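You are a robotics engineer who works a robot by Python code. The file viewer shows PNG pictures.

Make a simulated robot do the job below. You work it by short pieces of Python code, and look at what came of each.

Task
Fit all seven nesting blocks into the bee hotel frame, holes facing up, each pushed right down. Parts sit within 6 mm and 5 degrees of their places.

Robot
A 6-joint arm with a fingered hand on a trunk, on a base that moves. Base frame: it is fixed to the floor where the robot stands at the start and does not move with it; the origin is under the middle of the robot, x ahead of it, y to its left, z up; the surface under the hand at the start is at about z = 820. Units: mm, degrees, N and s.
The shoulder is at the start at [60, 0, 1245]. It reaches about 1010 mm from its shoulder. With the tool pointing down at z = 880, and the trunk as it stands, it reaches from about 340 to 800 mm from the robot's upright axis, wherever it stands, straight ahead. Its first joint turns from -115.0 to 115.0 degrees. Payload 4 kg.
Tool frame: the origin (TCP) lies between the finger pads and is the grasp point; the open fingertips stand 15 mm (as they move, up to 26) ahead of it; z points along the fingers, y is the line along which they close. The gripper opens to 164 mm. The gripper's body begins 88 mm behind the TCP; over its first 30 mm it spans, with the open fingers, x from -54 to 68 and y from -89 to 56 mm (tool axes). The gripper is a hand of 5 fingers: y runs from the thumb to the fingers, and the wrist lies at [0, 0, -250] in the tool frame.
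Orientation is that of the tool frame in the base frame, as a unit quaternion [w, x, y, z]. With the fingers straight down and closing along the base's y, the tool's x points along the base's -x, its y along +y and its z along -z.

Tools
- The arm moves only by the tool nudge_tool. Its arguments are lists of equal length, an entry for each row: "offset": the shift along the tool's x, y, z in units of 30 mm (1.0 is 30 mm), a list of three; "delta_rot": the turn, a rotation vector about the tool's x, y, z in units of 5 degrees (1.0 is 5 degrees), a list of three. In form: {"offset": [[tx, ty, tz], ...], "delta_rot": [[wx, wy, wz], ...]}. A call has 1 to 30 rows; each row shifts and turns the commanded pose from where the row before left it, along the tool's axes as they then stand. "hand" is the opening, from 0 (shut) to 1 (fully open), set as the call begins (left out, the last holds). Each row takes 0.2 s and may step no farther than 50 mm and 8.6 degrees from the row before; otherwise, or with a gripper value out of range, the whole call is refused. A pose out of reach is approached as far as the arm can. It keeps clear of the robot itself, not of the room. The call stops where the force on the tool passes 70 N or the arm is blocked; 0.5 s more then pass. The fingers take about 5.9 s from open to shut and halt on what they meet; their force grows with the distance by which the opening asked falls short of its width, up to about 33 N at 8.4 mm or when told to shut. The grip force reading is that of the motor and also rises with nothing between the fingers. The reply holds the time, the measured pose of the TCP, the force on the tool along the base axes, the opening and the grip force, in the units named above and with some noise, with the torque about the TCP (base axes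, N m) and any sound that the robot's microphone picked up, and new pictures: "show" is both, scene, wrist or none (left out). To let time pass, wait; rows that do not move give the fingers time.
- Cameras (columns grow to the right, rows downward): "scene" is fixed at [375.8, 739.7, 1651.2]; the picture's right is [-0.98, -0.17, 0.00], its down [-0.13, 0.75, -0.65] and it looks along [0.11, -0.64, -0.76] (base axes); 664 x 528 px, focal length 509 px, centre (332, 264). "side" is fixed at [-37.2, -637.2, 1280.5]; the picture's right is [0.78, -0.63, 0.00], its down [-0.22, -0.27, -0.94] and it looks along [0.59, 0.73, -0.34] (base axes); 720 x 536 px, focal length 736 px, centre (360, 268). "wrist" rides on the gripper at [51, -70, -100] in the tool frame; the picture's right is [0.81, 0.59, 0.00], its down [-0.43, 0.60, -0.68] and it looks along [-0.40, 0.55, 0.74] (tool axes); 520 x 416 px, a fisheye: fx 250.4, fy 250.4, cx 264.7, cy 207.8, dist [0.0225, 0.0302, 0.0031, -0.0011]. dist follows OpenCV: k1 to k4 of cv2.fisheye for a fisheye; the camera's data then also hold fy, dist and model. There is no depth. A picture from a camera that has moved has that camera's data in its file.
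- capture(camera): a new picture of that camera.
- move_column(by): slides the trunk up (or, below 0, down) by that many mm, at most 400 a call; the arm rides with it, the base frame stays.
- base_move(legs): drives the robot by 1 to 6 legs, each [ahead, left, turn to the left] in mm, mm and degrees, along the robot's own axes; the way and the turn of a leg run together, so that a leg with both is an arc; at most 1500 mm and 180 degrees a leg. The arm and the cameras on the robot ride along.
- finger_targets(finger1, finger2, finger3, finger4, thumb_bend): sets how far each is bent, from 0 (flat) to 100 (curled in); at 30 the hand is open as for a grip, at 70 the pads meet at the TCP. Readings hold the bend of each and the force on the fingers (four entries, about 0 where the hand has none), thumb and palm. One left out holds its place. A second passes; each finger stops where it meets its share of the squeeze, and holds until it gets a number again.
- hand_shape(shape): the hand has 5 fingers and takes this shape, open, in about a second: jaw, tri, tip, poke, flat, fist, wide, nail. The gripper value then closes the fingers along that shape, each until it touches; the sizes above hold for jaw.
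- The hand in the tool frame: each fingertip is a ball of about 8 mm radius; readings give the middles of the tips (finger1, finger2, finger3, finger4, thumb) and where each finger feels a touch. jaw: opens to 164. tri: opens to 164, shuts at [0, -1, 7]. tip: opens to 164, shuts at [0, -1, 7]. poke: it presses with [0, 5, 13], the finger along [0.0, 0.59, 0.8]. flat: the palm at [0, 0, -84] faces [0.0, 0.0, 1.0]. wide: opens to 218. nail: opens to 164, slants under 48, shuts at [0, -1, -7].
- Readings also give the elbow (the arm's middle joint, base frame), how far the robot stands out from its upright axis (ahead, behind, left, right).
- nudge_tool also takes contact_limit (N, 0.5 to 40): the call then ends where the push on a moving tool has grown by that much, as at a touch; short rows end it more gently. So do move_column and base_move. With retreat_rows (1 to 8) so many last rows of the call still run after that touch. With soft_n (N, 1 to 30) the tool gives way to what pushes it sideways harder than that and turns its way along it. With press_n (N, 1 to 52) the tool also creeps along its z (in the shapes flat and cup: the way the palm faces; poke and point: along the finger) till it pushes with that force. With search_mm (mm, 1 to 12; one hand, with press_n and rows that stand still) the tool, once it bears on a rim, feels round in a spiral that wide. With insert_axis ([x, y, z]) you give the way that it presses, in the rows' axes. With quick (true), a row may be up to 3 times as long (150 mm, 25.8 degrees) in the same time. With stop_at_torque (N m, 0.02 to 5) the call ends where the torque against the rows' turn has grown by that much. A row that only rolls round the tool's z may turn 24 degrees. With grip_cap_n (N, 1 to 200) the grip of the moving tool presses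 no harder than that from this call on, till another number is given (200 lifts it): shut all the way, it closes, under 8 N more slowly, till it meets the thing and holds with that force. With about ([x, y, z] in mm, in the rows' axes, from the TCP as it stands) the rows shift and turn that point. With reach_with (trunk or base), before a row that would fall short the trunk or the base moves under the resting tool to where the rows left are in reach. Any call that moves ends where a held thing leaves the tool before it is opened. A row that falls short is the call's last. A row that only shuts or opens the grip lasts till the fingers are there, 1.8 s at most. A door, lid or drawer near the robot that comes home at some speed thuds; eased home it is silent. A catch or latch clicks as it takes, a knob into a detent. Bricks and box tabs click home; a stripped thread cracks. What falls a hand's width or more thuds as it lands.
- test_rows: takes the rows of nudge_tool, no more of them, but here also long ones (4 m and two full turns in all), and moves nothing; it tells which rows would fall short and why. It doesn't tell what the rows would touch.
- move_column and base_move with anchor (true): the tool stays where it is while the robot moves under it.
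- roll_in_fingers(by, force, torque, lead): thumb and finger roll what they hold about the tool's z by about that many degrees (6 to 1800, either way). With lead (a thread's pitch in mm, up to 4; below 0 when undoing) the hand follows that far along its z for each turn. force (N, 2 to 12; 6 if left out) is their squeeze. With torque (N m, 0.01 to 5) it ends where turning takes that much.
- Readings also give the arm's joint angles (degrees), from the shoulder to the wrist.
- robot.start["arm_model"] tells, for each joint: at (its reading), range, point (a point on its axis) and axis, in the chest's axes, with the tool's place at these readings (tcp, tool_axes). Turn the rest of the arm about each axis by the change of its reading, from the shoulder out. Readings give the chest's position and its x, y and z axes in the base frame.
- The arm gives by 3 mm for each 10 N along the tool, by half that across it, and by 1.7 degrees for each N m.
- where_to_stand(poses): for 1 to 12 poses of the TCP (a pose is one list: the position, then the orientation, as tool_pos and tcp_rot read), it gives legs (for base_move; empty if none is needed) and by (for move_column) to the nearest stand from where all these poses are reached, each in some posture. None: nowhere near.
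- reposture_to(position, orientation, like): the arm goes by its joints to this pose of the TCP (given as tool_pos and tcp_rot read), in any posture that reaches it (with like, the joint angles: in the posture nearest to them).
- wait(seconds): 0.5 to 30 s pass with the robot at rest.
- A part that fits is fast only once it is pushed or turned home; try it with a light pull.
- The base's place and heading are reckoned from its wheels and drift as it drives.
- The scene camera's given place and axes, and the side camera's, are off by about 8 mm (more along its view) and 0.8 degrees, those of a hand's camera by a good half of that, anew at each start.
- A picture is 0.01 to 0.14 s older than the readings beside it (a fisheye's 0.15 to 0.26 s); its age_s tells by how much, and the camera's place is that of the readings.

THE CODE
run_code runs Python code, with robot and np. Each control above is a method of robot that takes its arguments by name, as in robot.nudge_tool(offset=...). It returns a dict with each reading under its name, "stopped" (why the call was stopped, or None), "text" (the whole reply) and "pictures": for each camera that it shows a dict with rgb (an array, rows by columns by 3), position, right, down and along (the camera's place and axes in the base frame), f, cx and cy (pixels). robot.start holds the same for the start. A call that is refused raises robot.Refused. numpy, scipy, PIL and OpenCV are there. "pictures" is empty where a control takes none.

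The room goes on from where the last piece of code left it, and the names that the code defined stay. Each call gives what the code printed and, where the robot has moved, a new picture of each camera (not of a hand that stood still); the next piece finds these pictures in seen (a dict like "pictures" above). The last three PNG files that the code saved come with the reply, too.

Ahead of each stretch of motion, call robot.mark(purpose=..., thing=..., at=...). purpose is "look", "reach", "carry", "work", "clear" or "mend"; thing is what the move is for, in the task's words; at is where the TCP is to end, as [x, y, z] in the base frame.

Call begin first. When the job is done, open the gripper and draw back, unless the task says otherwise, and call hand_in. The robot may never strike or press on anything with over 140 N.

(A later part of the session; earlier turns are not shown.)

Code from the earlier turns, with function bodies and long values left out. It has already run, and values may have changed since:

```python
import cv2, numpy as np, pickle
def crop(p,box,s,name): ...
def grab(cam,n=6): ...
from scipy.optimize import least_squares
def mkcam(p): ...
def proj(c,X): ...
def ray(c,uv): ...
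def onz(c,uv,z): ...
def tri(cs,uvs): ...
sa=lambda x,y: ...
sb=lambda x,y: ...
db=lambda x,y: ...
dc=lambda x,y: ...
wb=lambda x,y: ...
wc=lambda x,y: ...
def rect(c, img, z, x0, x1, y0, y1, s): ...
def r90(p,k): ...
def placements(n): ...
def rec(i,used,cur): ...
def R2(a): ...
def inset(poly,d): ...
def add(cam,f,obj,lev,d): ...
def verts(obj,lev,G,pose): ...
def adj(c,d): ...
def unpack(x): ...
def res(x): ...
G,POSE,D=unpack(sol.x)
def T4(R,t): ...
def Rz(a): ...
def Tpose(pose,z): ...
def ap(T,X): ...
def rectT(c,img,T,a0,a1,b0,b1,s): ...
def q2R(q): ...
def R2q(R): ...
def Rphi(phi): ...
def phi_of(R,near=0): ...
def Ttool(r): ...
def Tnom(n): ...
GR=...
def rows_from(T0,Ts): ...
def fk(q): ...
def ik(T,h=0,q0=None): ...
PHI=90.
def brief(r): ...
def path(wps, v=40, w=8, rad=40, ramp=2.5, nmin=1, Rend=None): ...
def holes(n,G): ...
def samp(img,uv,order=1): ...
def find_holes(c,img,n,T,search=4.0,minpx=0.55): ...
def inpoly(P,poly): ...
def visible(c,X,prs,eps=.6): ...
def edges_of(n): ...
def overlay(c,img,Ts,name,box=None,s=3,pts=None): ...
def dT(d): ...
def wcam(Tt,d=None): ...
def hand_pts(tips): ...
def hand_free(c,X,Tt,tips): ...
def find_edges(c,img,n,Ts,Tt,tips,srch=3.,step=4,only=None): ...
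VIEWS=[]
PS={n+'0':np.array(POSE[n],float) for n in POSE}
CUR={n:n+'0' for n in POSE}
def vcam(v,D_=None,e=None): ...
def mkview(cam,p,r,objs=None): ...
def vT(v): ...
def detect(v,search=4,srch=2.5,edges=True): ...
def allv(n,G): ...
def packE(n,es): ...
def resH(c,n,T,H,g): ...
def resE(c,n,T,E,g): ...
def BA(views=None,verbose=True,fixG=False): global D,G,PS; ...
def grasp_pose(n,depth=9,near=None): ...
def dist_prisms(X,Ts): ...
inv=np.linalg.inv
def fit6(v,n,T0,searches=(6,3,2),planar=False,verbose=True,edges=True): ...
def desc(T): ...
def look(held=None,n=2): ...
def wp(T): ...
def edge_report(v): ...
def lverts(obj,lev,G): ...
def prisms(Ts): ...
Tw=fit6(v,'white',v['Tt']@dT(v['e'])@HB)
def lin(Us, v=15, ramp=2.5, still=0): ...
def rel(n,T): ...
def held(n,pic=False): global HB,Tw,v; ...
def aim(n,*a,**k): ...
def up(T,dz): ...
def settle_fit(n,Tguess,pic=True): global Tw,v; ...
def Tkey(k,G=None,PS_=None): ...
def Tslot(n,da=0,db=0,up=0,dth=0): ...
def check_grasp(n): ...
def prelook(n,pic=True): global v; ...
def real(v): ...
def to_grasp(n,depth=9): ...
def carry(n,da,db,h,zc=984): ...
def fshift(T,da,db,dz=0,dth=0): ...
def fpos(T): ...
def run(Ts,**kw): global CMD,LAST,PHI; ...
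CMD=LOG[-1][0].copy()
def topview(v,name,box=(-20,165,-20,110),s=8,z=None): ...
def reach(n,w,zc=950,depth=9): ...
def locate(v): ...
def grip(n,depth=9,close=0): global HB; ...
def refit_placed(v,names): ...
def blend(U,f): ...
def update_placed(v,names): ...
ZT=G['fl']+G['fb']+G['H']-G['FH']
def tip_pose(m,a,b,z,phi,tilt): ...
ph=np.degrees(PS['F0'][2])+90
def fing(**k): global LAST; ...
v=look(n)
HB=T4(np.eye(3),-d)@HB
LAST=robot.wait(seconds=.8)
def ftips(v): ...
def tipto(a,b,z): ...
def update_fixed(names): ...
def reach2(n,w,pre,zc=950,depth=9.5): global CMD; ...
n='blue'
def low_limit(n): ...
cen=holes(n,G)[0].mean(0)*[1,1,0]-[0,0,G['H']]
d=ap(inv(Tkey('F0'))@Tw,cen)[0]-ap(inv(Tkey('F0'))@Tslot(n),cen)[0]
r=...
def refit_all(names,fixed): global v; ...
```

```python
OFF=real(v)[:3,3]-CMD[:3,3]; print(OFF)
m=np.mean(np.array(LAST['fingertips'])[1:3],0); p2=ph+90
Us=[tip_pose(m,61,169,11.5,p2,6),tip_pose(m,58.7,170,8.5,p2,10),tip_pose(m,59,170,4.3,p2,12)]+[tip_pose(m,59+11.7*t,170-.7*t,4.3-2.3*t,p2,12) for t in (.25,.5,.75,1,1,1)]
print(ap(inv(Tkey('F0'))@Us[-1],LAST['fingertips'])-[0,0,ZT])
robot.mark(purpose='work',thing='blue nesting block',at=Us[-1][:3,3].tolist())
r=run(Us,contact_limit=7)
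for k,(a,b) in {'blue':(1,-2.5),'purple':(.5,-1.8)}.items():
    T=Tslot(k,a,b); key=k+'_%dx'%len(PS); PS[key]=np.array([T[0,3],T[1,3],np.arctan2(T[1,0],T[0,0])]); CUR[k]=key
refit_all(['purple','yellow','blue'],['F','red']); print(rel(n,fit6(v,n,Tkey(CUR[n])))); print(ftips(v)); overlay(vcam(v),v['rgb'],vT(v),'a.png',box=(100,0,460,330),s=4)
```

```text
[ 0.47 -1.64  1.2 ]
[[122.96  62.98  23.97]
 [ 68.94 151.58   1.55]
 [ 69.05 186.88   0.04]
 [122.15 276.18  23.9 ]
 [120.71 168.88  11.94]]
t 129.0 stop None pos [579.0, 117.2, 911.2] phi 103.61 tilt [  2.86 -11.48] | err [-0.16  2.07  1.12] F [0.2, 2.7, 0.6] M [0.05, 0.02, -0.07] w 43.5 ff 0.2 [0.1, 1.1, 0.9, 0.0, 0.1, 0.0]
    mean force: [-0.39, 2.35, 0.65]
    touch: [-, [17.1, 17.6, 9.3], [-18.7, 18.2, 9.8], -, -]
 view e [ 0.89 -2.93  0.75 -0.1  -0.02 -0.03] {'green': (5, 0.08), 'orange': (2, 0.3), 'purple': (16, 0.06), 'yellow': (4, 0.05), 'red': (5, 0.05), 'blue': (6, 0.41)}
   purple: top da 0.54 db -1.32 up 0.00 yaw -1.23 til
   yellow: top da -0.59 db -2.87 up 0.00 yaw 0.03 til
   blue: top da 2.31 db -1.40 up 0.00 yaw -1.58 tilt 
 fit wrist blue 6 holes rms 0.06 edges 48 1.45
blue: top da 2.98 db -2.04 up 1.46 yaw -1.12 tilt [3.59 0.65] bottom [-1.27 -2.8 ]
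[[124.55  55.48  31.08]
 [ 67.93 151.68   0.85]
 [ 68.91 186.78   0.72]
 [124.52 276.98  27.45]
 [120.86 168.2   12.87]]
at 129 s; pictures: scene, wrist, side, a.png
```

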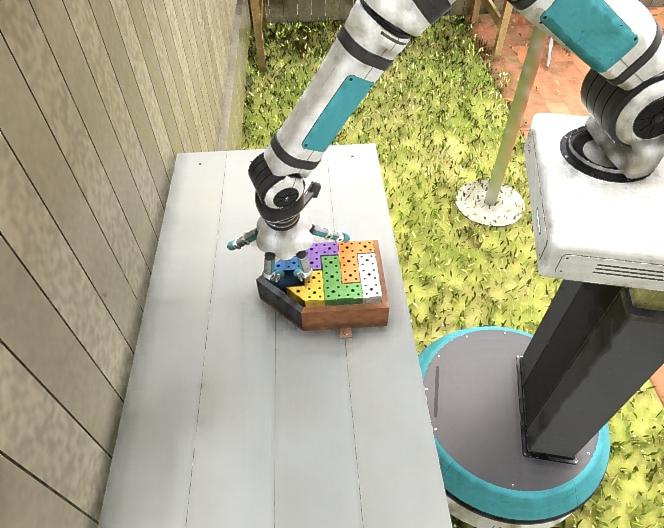

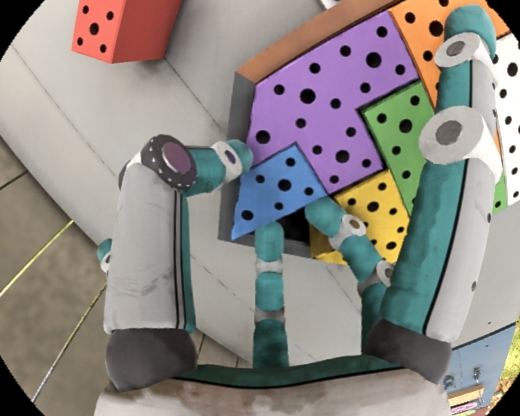

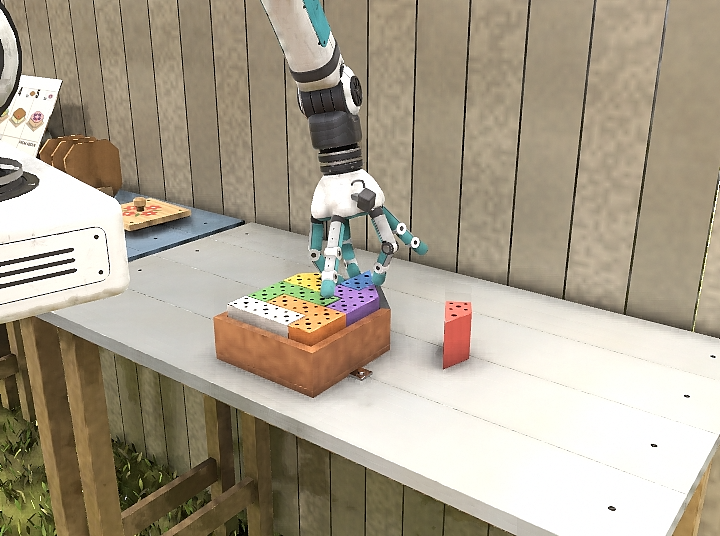

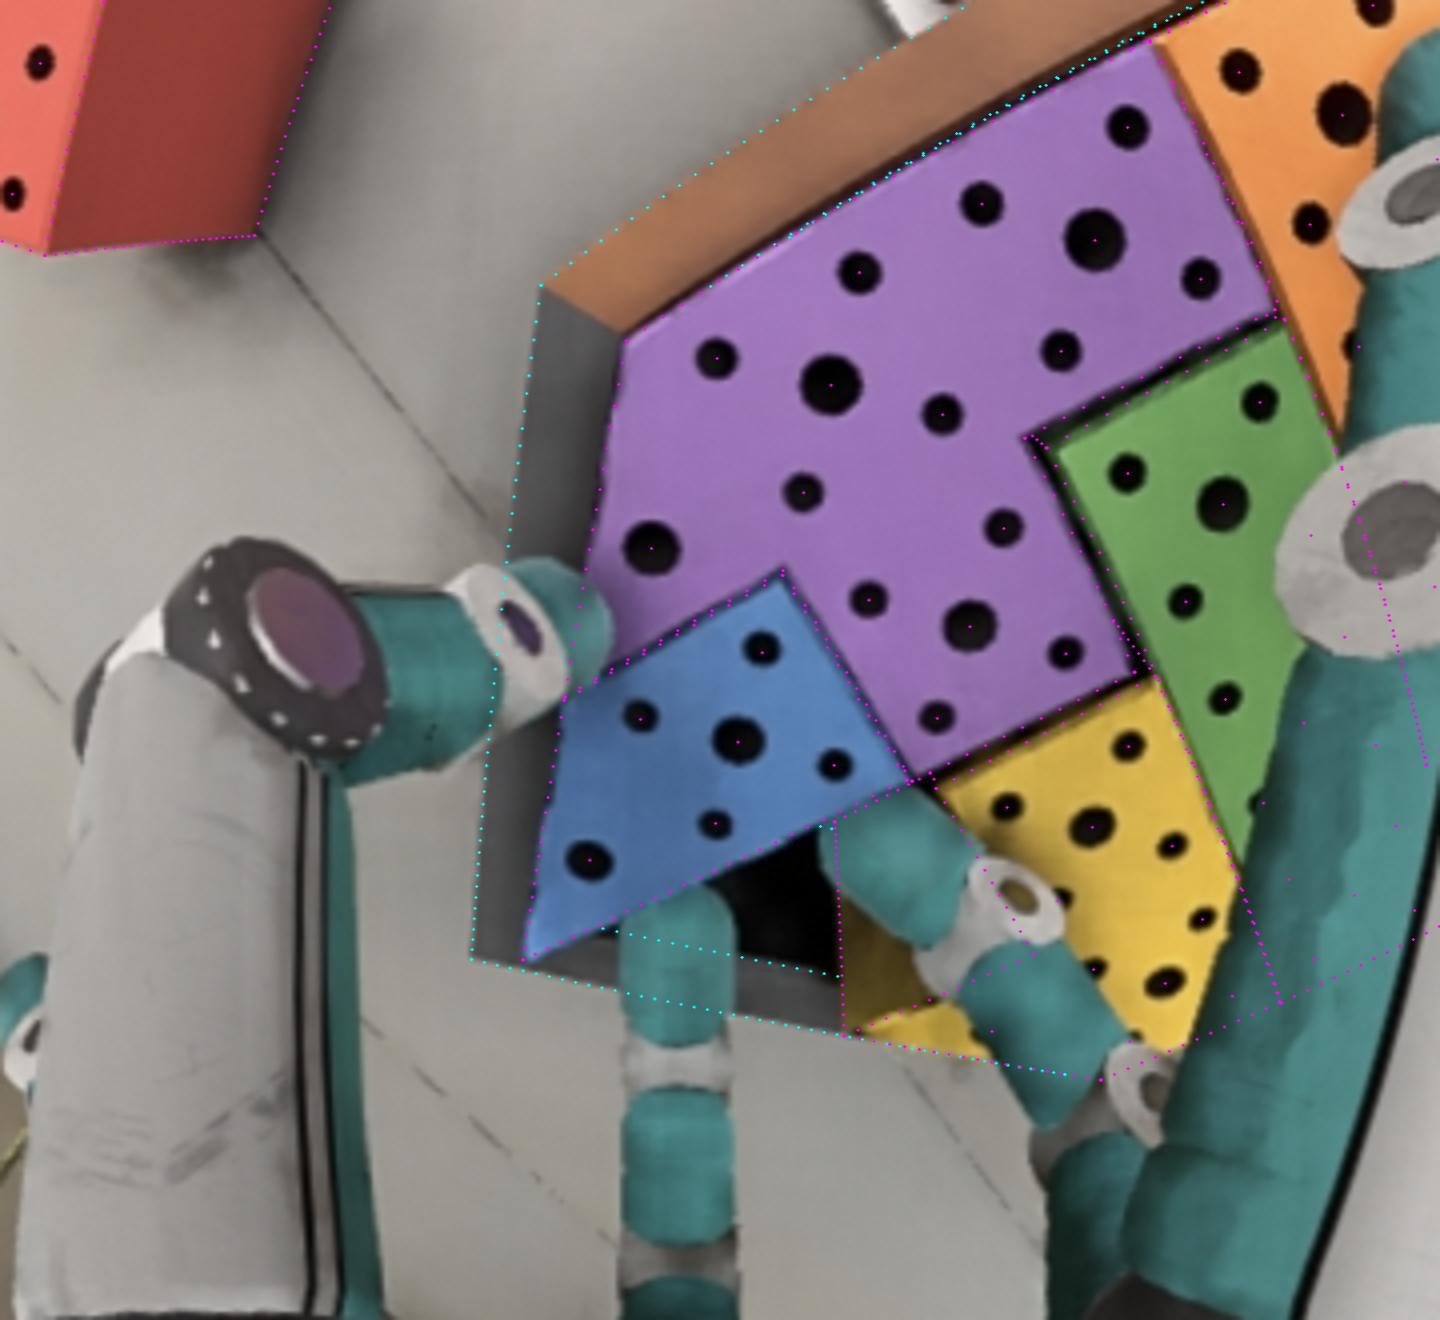

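```python
Us=[tip_pose(m,70.7+.8*t,169.3-.5*t,2-4*t,p2,12+3*t) for t in (.25,.5,.75,1,1,1)]
r=run(Us,contact_limit=8)
refit_all(['purple','yellow','blue'],['F','red']); print(rel(n,fit6(v,n,Tkey(CUR[n])))); print(ftips(v))
```

```text
t 130.5 stop None pos [579.6, 117.3, 910.1] phi 103.33 tilt [  3.23 -13.93] | err [0.88 2.47 2.92] F [-0.1, 4.5, 4.8] M [0.2, 0.17, -0.07] w 43.1 ff 0.0 [0.0, 7.0, 0.8, 0.0, 0.0, 0.1]
    mean force: [-0.27, 3.93, 4.53]
    touch: [-, [21.1, 21.6, 8.2], [-17.2, 17.2, 9.0], -, -]
 view e [ 1.35 -1.82  1.15  0.01 -0.08 -0.11] {'green': (5, 0.06), 'orange': (2, 0.23), 'purple': (15, 0.05), 'yellow': (3, 0.06), 'red': (5, 0.11), 'blue': (5, 0.36)}
   purple: top da 0.53 db -1.24 up 0.00 yaw -1.41 til
   yellow: top da -0.73 db -2.87 up 0.00 yaw 0.06 til
   blue: top da 2.76 db -1.39 up 0.00 yaw -1.68 tilt 
 fit wrist blue 6 holes rms 0.10 edges 48 1.50
blue: top da 3.21 db -1.96 up 1.67 yaw -1.33 tilt [2.76 0.58] bottom [-0.06 -2.65]
[[122.29  55.52  31.17]
 [ 69.31 151.68  -1.57]
 [ 68.69 184.88  -0.61]
 [123.31 277.02  27.16]
 [119.89 168.22  12.61]]
at 131 s; pictures: scene, wrist, side
```

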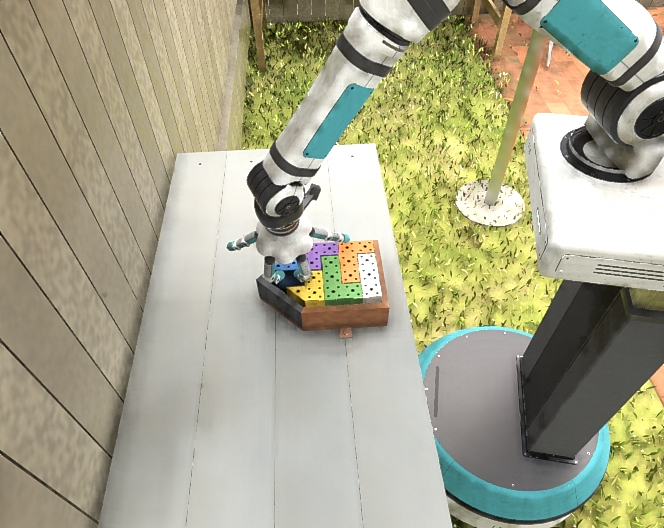

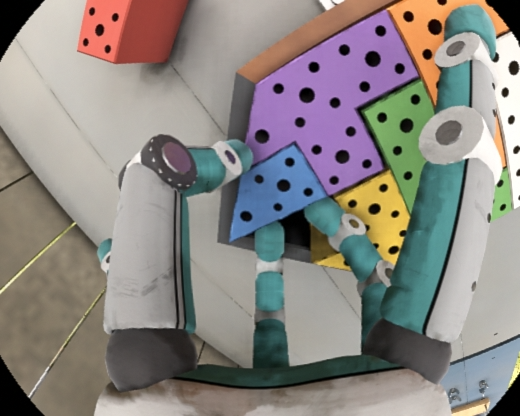

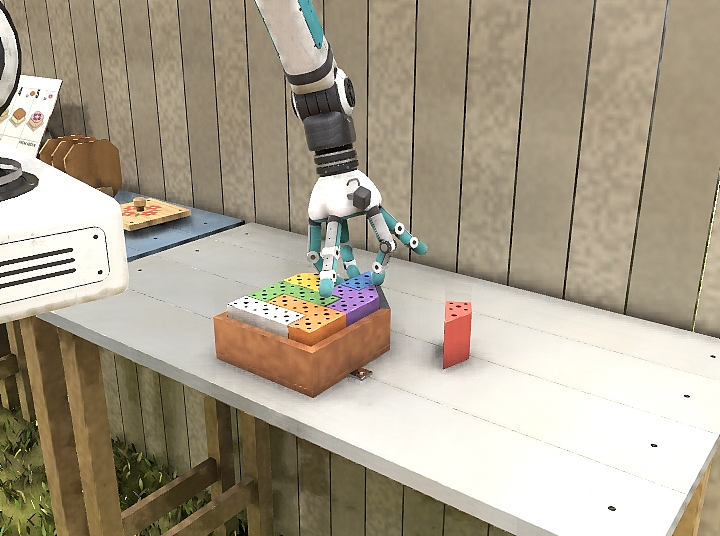

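```python
robot.mark(purpose='clear',thing='blue nesting block',at=fshift(CMD,-11,3,20)[:3,3].tolist())
r=run([fshift(CMD,-1.5,1.5,.5),fshift(CMD,-3.5,2.5,1),fshift(CMD,-6,3,2),fshift(CMD,-9,3,5),fshift(CMD,-11,3,12),fshift(CMD,-11,3,20),fshift(CMD,-11,3,20)])
T=Tslot('blue',0,-2.5); key='blue_%dx'%len(PS); PS[key]=np.array([T[0,3],T[1,3],np.arctan2(T[1,0],T[0,0])]); CUR['blue']=key
refit_all(['purple','yellow','blue'],['F','red']); print(rel(n,fit6(v,n,Tkey(CUR[n])))); print(ftips(v)); overlay(vcam(v),v['rgb'],vT(v),'a.png',box=(100,0,460,330),s=4)
```

```text
t 132.1 stop None pos [579.2, 127.0, 927.6] phi 103.55 tilt [  3.42 -14.35] | err [0.13 0.77 0.42] F [0.1, 0.3, 0.3] M [0.0, 0.02, 0.0] w 43.9 ff 0.1 [0.1, 0.0, 0.0, 0.1, 0.0, 0.0]
 view e [ 1.03 -1.02  3.08 -0.06 -0.11 -0.02] {'green': (8, 0.06), 'orange': (3, 0.2), 'purple': (16, 0.04), 'yellow': (8, 0.08), 'red': (4, 0.05), 'blue': (6, 0.07)}
   purple: top da 0.45 db -1.26 up 0.00 yaw -1.39 til
   yellow: top da -0.71 db -2.83 up 0.00 yaw -0.00 ti
   blue: top da -0.42 db -1.50 up 0.00 yaw -1.16 tilt
 fit wrist blue 6 holes rms 0.11 edges 58 0.62
blue: top da -0.02 db -1.97 up 1.43 yaw -1.04 tilt [-1.26  1.  ] bottom [ 1.47 -3.15]
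[[112.66  57.77  46.67]
 [ 58.23 152.84  14.36]
 [ 58.94 187.04  14.7 ]
 [113.11 279.28  42.98]
 [110.09 170.49  28.25]]
at 132 s; pictures: scene, wrist, side, a.png
```

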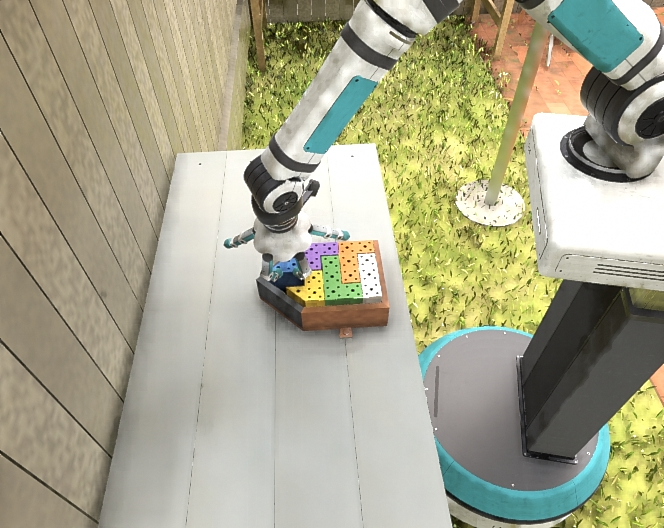

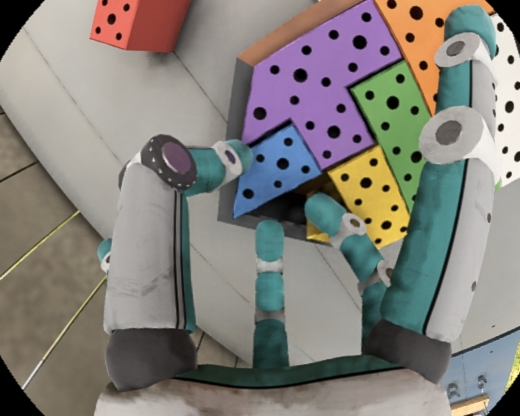

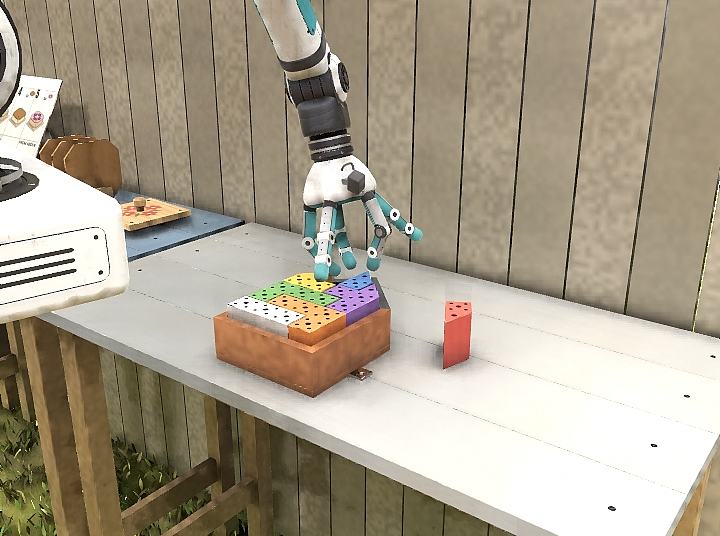

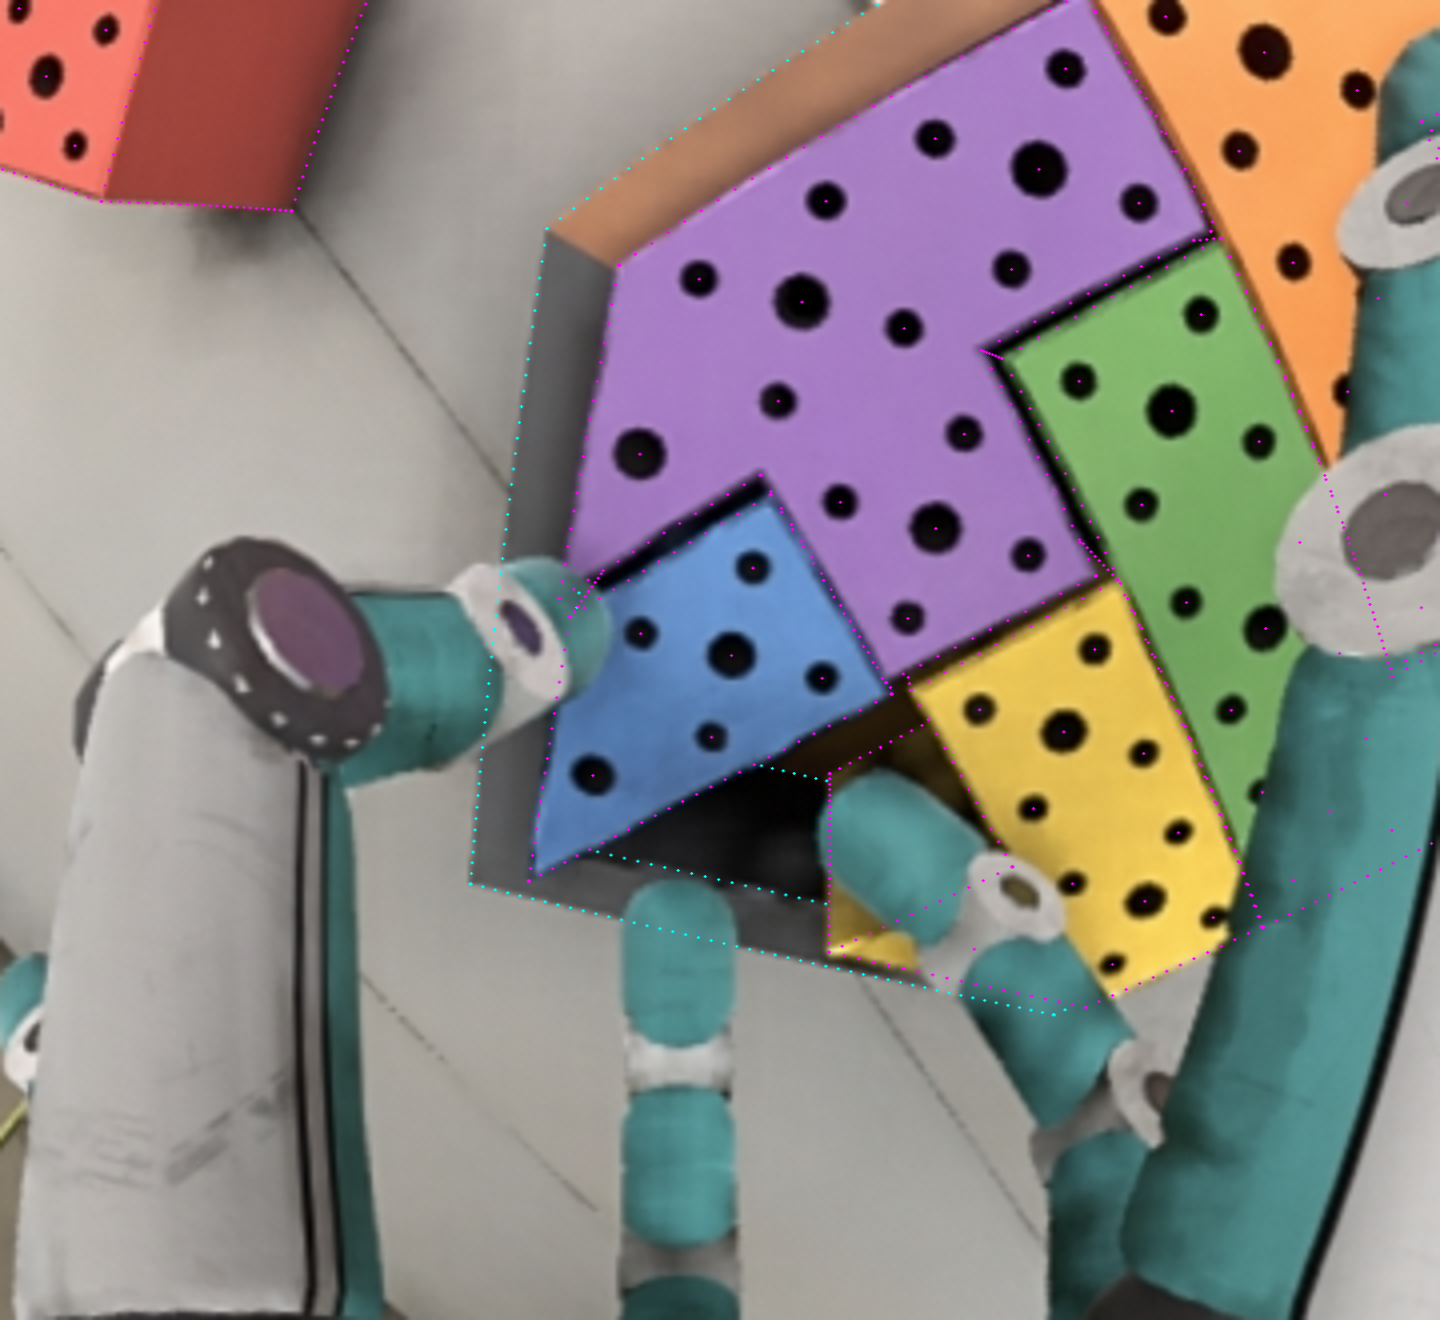

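```python
n='red'; GR[n]=((20,26.5),0); check_grasp(n)
reach2(n,57,[up(CMD,6)],zc=948)
```

```text
red [632.09 -22.99 886.31 133.83] 
 f1 [(85.3, 'red'), (78.6, 'red'), (72.0, 'red'), (66.8, 'red'), (63.3, 'red'), (59.7, 'red')] 
 f4 [(87.6, 'red'), (80.4, 'red'), (73.6, 'red'), (67.9, 'red'), (63.8, 'red'), (59.7, 'red')]
11 [632.09 -22.99 885.81 133.83]
t 134.4 stop None pos [631.9, -23.5, 916.0] phi 134.16 tilt [0.17 0.19] | err [-0.19 -0.51  0.19] F [0.8, -1.1, -0.7] M [0.01, -0.02, 0.0] w 57.9 ff 0.1 [0.0, 0.1, 0.1, 0.0, 0.0, 0.0]
    mean force: [0.09, -0.01, -0.18]
[[112.9, -36.1, -11.2], [22.4, 30.0, 5.7], [-21.5, 28.5, 6.7], [-108.6, -35.8, -7.2], [0.0, -35.9, 6.3]]
 view e [ 0.54 -1.55  0.11 -0.12  0.06 -0.1 ] {'green': (3, 0.1), 'purple': (8, 0.07), 'yellow': (11, 0.09), 'red': (6, 0.08), 'blue': (5, 0.06)} {'F': 68, 'green': 11, 'purple': 39, 'yellow': 35, 'red': 104, 'blue': 19}
 TCP in block [[18.21 27.52 27.58]]
 tips [(88.7, 'red'), (12.8, 'red'), (11.6, 'red'), (83.8, 'red'), (18.2, 'red')]
[ 0.5  -2.    0.08]
at 134 s; pictures: scene, wrist, side, a.png
```

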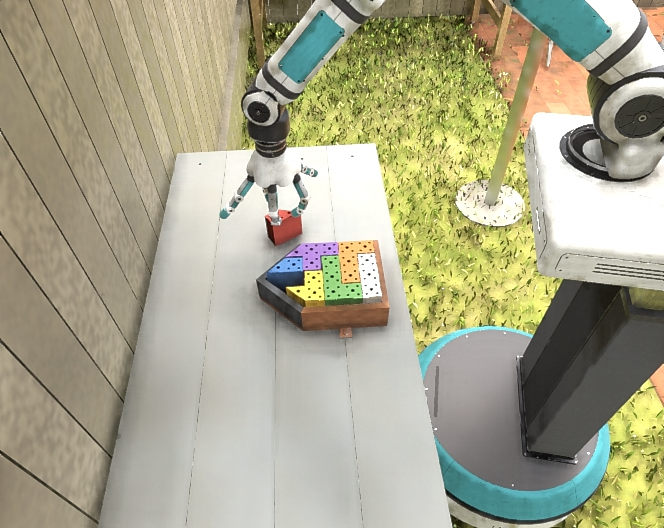

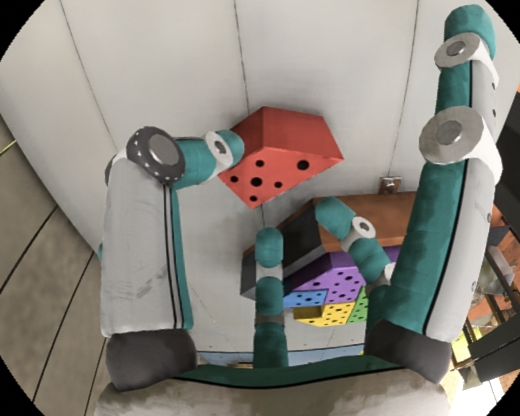

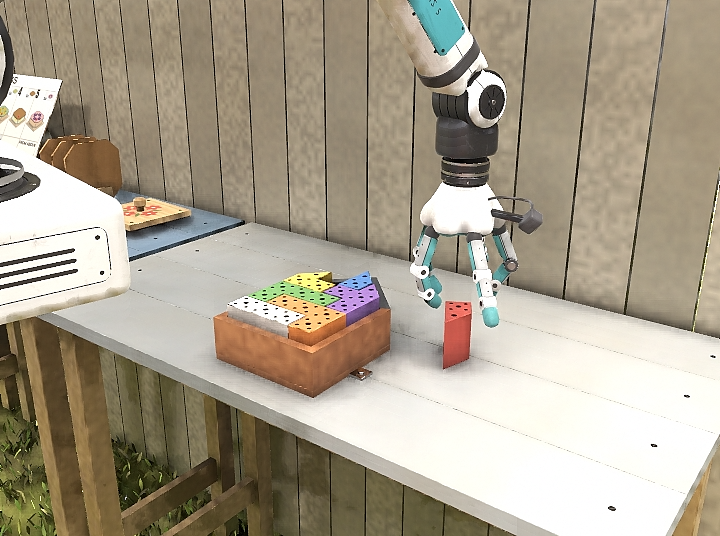

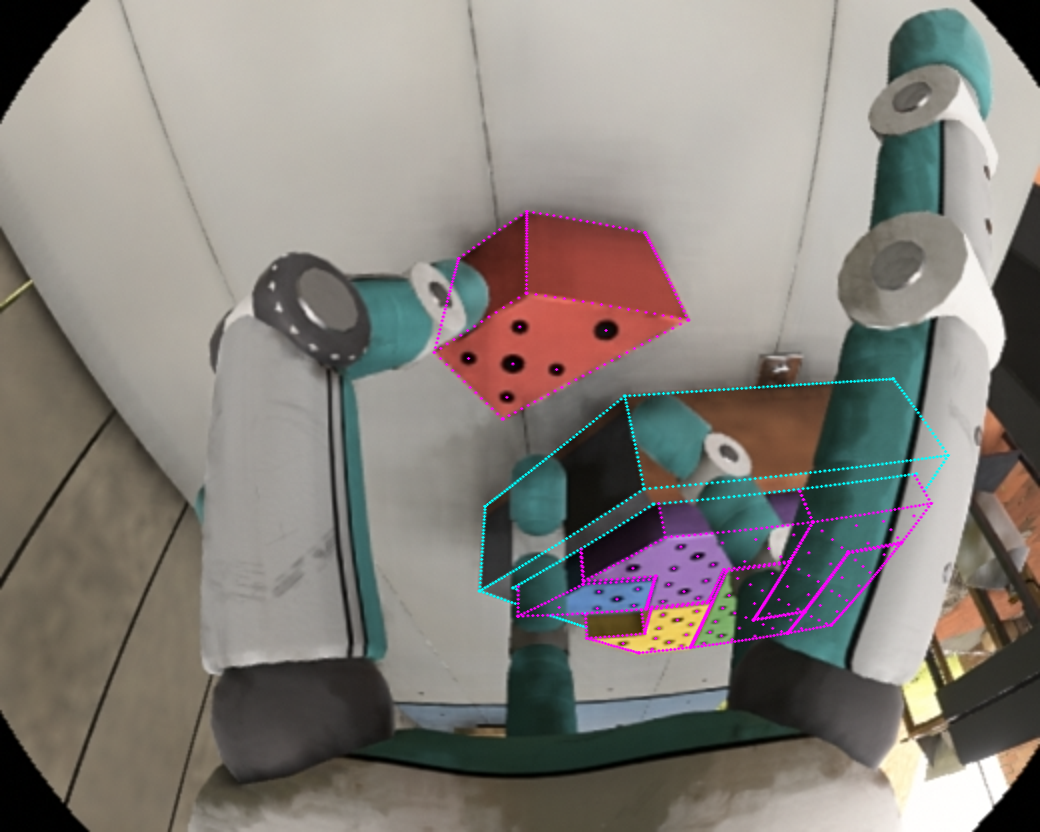

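```python
ok=grip(n,9.5); print(ap(inv(HB),LAST['fingertips']))
if ok and LAST['finger forces'][4]>9 and min(LAST['finger forces'][1:3])>3:
    U=Tslot(n,-.8,-.5,76)@inv(HB); u=wp(U); g0=np.r_[CMD[:3,3],PHI]
    robot.mark(purpose='carry',thing=n+' nesting block',at=(Tslot(n)@inv(HB))[:3,3].tolist())
    Ts=path([np.r_[g0[:2],986,g0[3]],np.r_[u[:2],986,u[3]],u],v=32,w=13,rad=28,ramp=3); Ts+=[Ts[-1]]*2; print(len(Ts),u)
    try: r=run(Ts); held(n,True)
    except robot.Refused as e:
        print(e); carry(n,-.8,-.5,76,986)
    refit_placed(v,['yellow','blue','purple'])
```

```text
[ -0.5    2.   -30.08]
t 135.7 stop None pos [631.7, -21.6, 885.6] phi 134.16 tilt [0.06 0.15] | err [ 0.12 -0.61 -0.13] F [-0.4, 0.0, 0.1] M [-0.01, 0.03, -0.01] w 57.9 ff 0.2 [0.0, 0.1, 0.0, 0.1, 0.0, 0.0]
t 137.6 stop None pos [631.8, -21.2, 885.5] phi 134.16 tilt [0.21 0.09] | err [ 0.22 -0.21 -0.23] F [0.3, 0.3, -0.3] M [0.01, -0.02, -0.03] w 35.9 ff 15.2 [0.0, 6.7, 7.8, 0.0, 14.5, 0.0]
    mean force: [0.14, -0.13, -0.03]
    touch: [-, [12.3, 14.0, 5.0], [-12.4, 13.7, 6.1], -, [-0.3, -21.0, 5.4]]
[[101.2, -32.6, -1.1], [11.6, 19.2, 5.1], [-11.7, 19.5, 6.1], [-103.2, -33.1, -2.9], [-0.7, -25.8, 5.6]] [15.0, 63.0, 63.0, 15.0, 61.0]
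 fit wrist red 6 holes rms 0.08 edges 92 0.17
 view e [ 0.37 -0.23 -0.15 -0.08 -0.01 -0.01] {'purple': (2, 0.06), 'yellow': (4, 0.12), 'blue': (2, 0.03)} {'F': 45, 'purple': 19, 'yellow': 18, 'blue': 15}
 in hand pos [-26.11 -20.17  -2.38] yaw 89.74 tilt [-0.88 -0.35]
red: top da 180.31 db 25.11 up -9.65 yaw -149.10 tilt [-0.04  0.74] bottom [180.36  24.23]
pos [ 1.25 -0.38 -0.17] yaw 0.59 tilt [-0.34 -0.66]
[[-11.87 127.33  -3.16]
 [ 39.49  37.41  -8.3 ]
 [ 39.68  14.1   -8.95]
 [-13.27 -77.01   1.78]
 [ -5.57  25.31  -8.34]]
24 [570.96 149.09 971.26 -76.74]
row 5 steps farther than a row can; nothing moved
32 [570.96 149.09 971.26 -76.74]
t 138.5 stop None pos [632.3, -20.8, 917.6] phi 134.16 tilt [0.17 0.19] | err [0.72 0.19 0.29] F [0.7, -0.1, -1.3] M [-0.03, -0.01, 0.02] w 35.5 ff 15.3 [0.0, 7.0, 9.0, 0.1, 16.2, 0.0]
    touch: [-, [11.3, 13.3, 6.6], [-12.4, 14.3, 6.0], -, [0.2, -20.9, 5.7]]
t 145.0 stop None pos [572.0, 150.1, 971.2] phi -76.33 tilt [ 0.24 -0.09] | err [ 1.04  1.01 -0.06] F [0.4, 1.0, 0.2] M [0.01, 0.02, -0.02] w 35.4 ff 14.9 [0.0, 7.6, 10.2, 0.0, 17.8, 0.0]
    mean force: [-0.35, -0.02, -0.96]
    touch: [-, [14.6, 11.9, 5.6], [-12.8, 11.1, 5.9], -, [0.6, -22.8, 6.7]]
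[[99.3, -33.1, 0.1], [13.9, 17.3, 5.9], [-12.9, 17.6, 5.0], [-89.6, -29.7, 5.1], [-0.3, -27.3, 7.1]]
 fit wrist red 6 holes rms 0.06 edges 88 0.40
 view e [-0.54  0.68 -0.85  0.1   0.08  0.02] {'green': (1, 0.1), 'orange': (4, 0.12), 'purple': (2, 0.16), 'yellow': (1, 0.24)} {'F': 172, 'green': 5, 'orange': 15, 'white': 6, 'purple': 11, 'yellow': 38, 'blue': 4}
 in hand pos [-25.83 -23.44  -2.15] yaw 91.02 tilt [ 0.81 -1.9 ]
red: top da -3.61 db -0.01 up 76.32 yaw -0.90 tilt [-1.94  0.52] bottom [-1.32 -0.62]
  now yellow: top da -0.61 db -3.04 up -0.00 yaw 0.13 tilt [0. 0.] bottom [-0.61 -3.04]
blue too few holes 0
  now purple: top da 0.16 db -1.00 up -0.00 yaw -1.12 tilt [ 0. -0.] bottom [ 0.16 -1.  ]
at 145 s; pictures: scene, wrist, side, a.png
```

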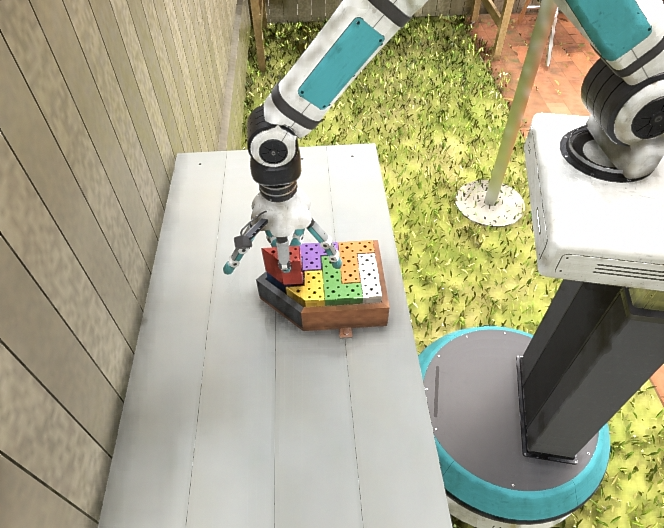

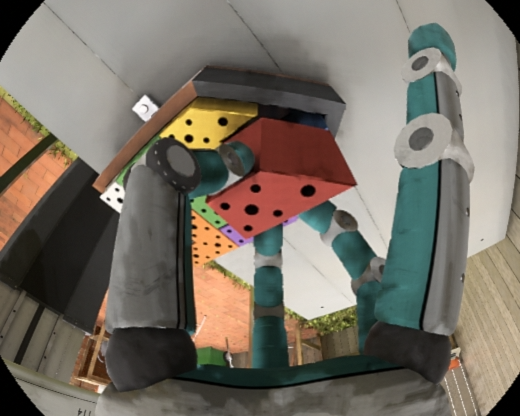

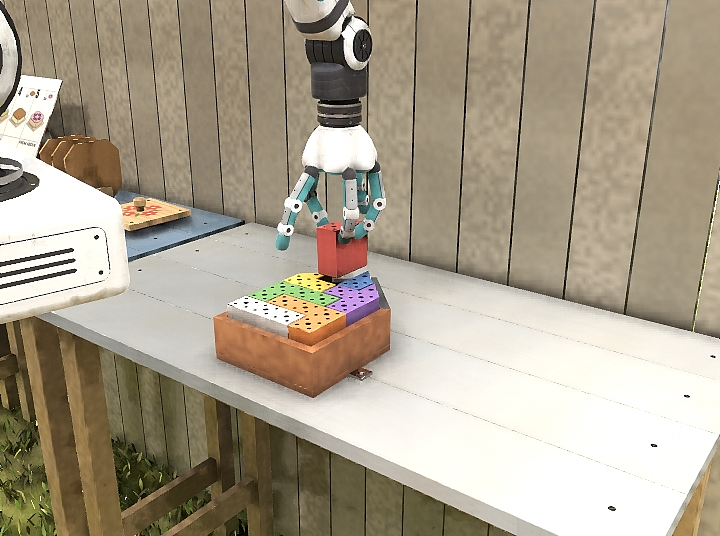

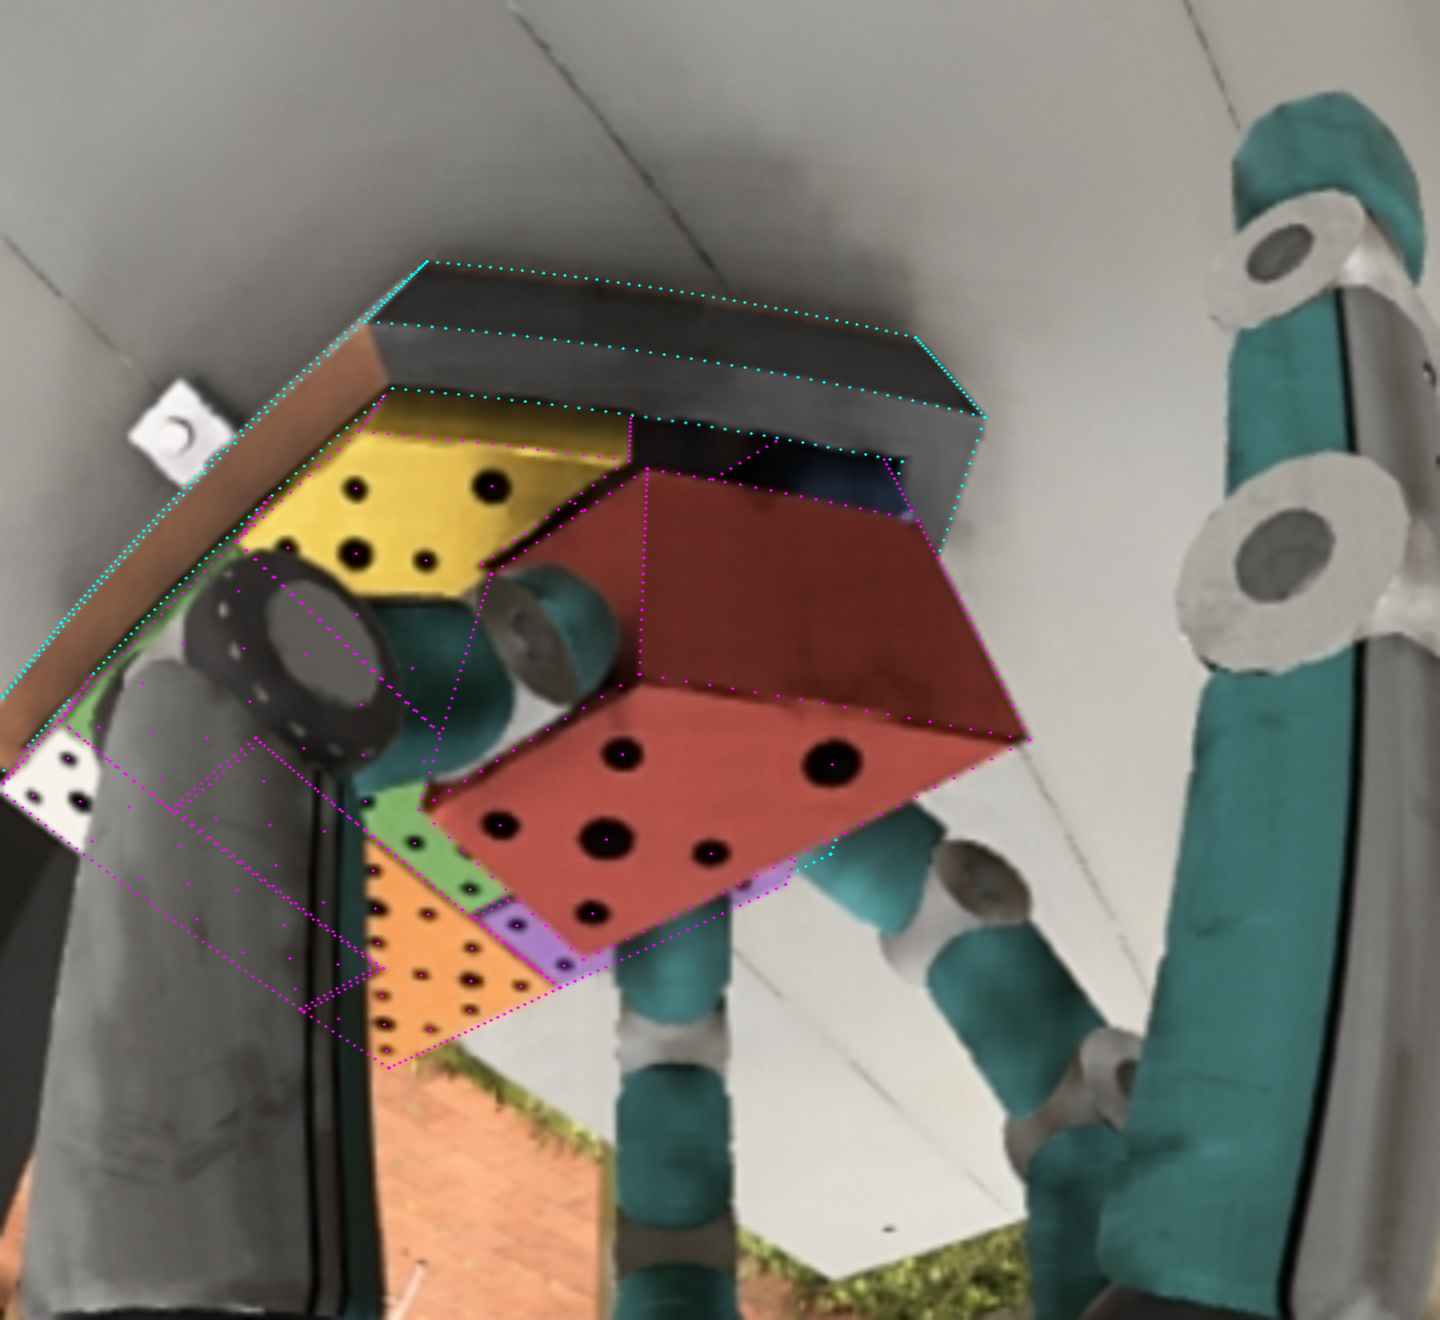

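```python
update_fixed(['yellow','blue','purple'])
r=run([blend(aim(n,-2,-1,74,-.4),.5)]+[aim(n,-.75,-1.7,71,-.3)]*3,contact_limit=4); held(n,True)
for cam in ('scene','side'):
    vv=mkview(cam,grab(cam,2),LAST,v['objs']); Ts=vT(vv); Ts[n]=Tw
    overlay(vcam(vv),vv['rgb'],Ts,'b.png' if cam=='scene' else 'c.png',box=(245,225,335,315) if cam=='scene' else (295,210,395,310),s=9)
```

```text
now yellow: top da -0.81 db -2.84 up 0.00 yaw 0.15 t
blue too few holes 0
  now blue: top da -0.82 db -1.48 up 0.00 yaw -0.62 ti
  now purple: top da 0.35 db -1.22 up 0.00 yaw -1.35 t
t 145.9 stop None pos [570.1, 146.8, 965.1] phi -76.08 tilt [-0.04  2.19] | err [ 0.08  0.73 -0.72] F [0.3, 0.5, -1.0] M [-0.01, -0.01, 0.04] w 35.4 ff 14.9 [0.1, 7.2, 10.4, 0.0, 17.6, 0.0]
    mean force: [0.33, -0.14, -0.42]
    touch: [-, [13.9, 12.4, 5.7], [-13.5, 11.6, 6.4], -, [-0.6, -23.7, 6.5]]
 fit wrist red 6 holes rms 0.08 edges 83 0.43
 view e [ 0.93  1.05 -1.51 -0.06  0.16 -0.1 ] {'green': (2, 0.11), 'orange': (4, 0.15), 'white': (1, 0.41), 'purple': (2, 0.15), 'yellow': (1, 0.31)} {'F': 142, 'green': 3, 'orange': 15, 'white': 9, 'purple': 14, 'yellow': 37, 'blue': 3}
 in hand pos [-25.78 -23.36  -2.25] yaw 91.25 tilt [ 1.01 -1.66]
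red: top da -0.14 db -1.23 up 70.93 yaw -0.77 tilt [0.41 0.35] bottom [-0.63 -1.65]
at 146 s; pictures: scene, wrist, side, a.png, b.png, c.png
```

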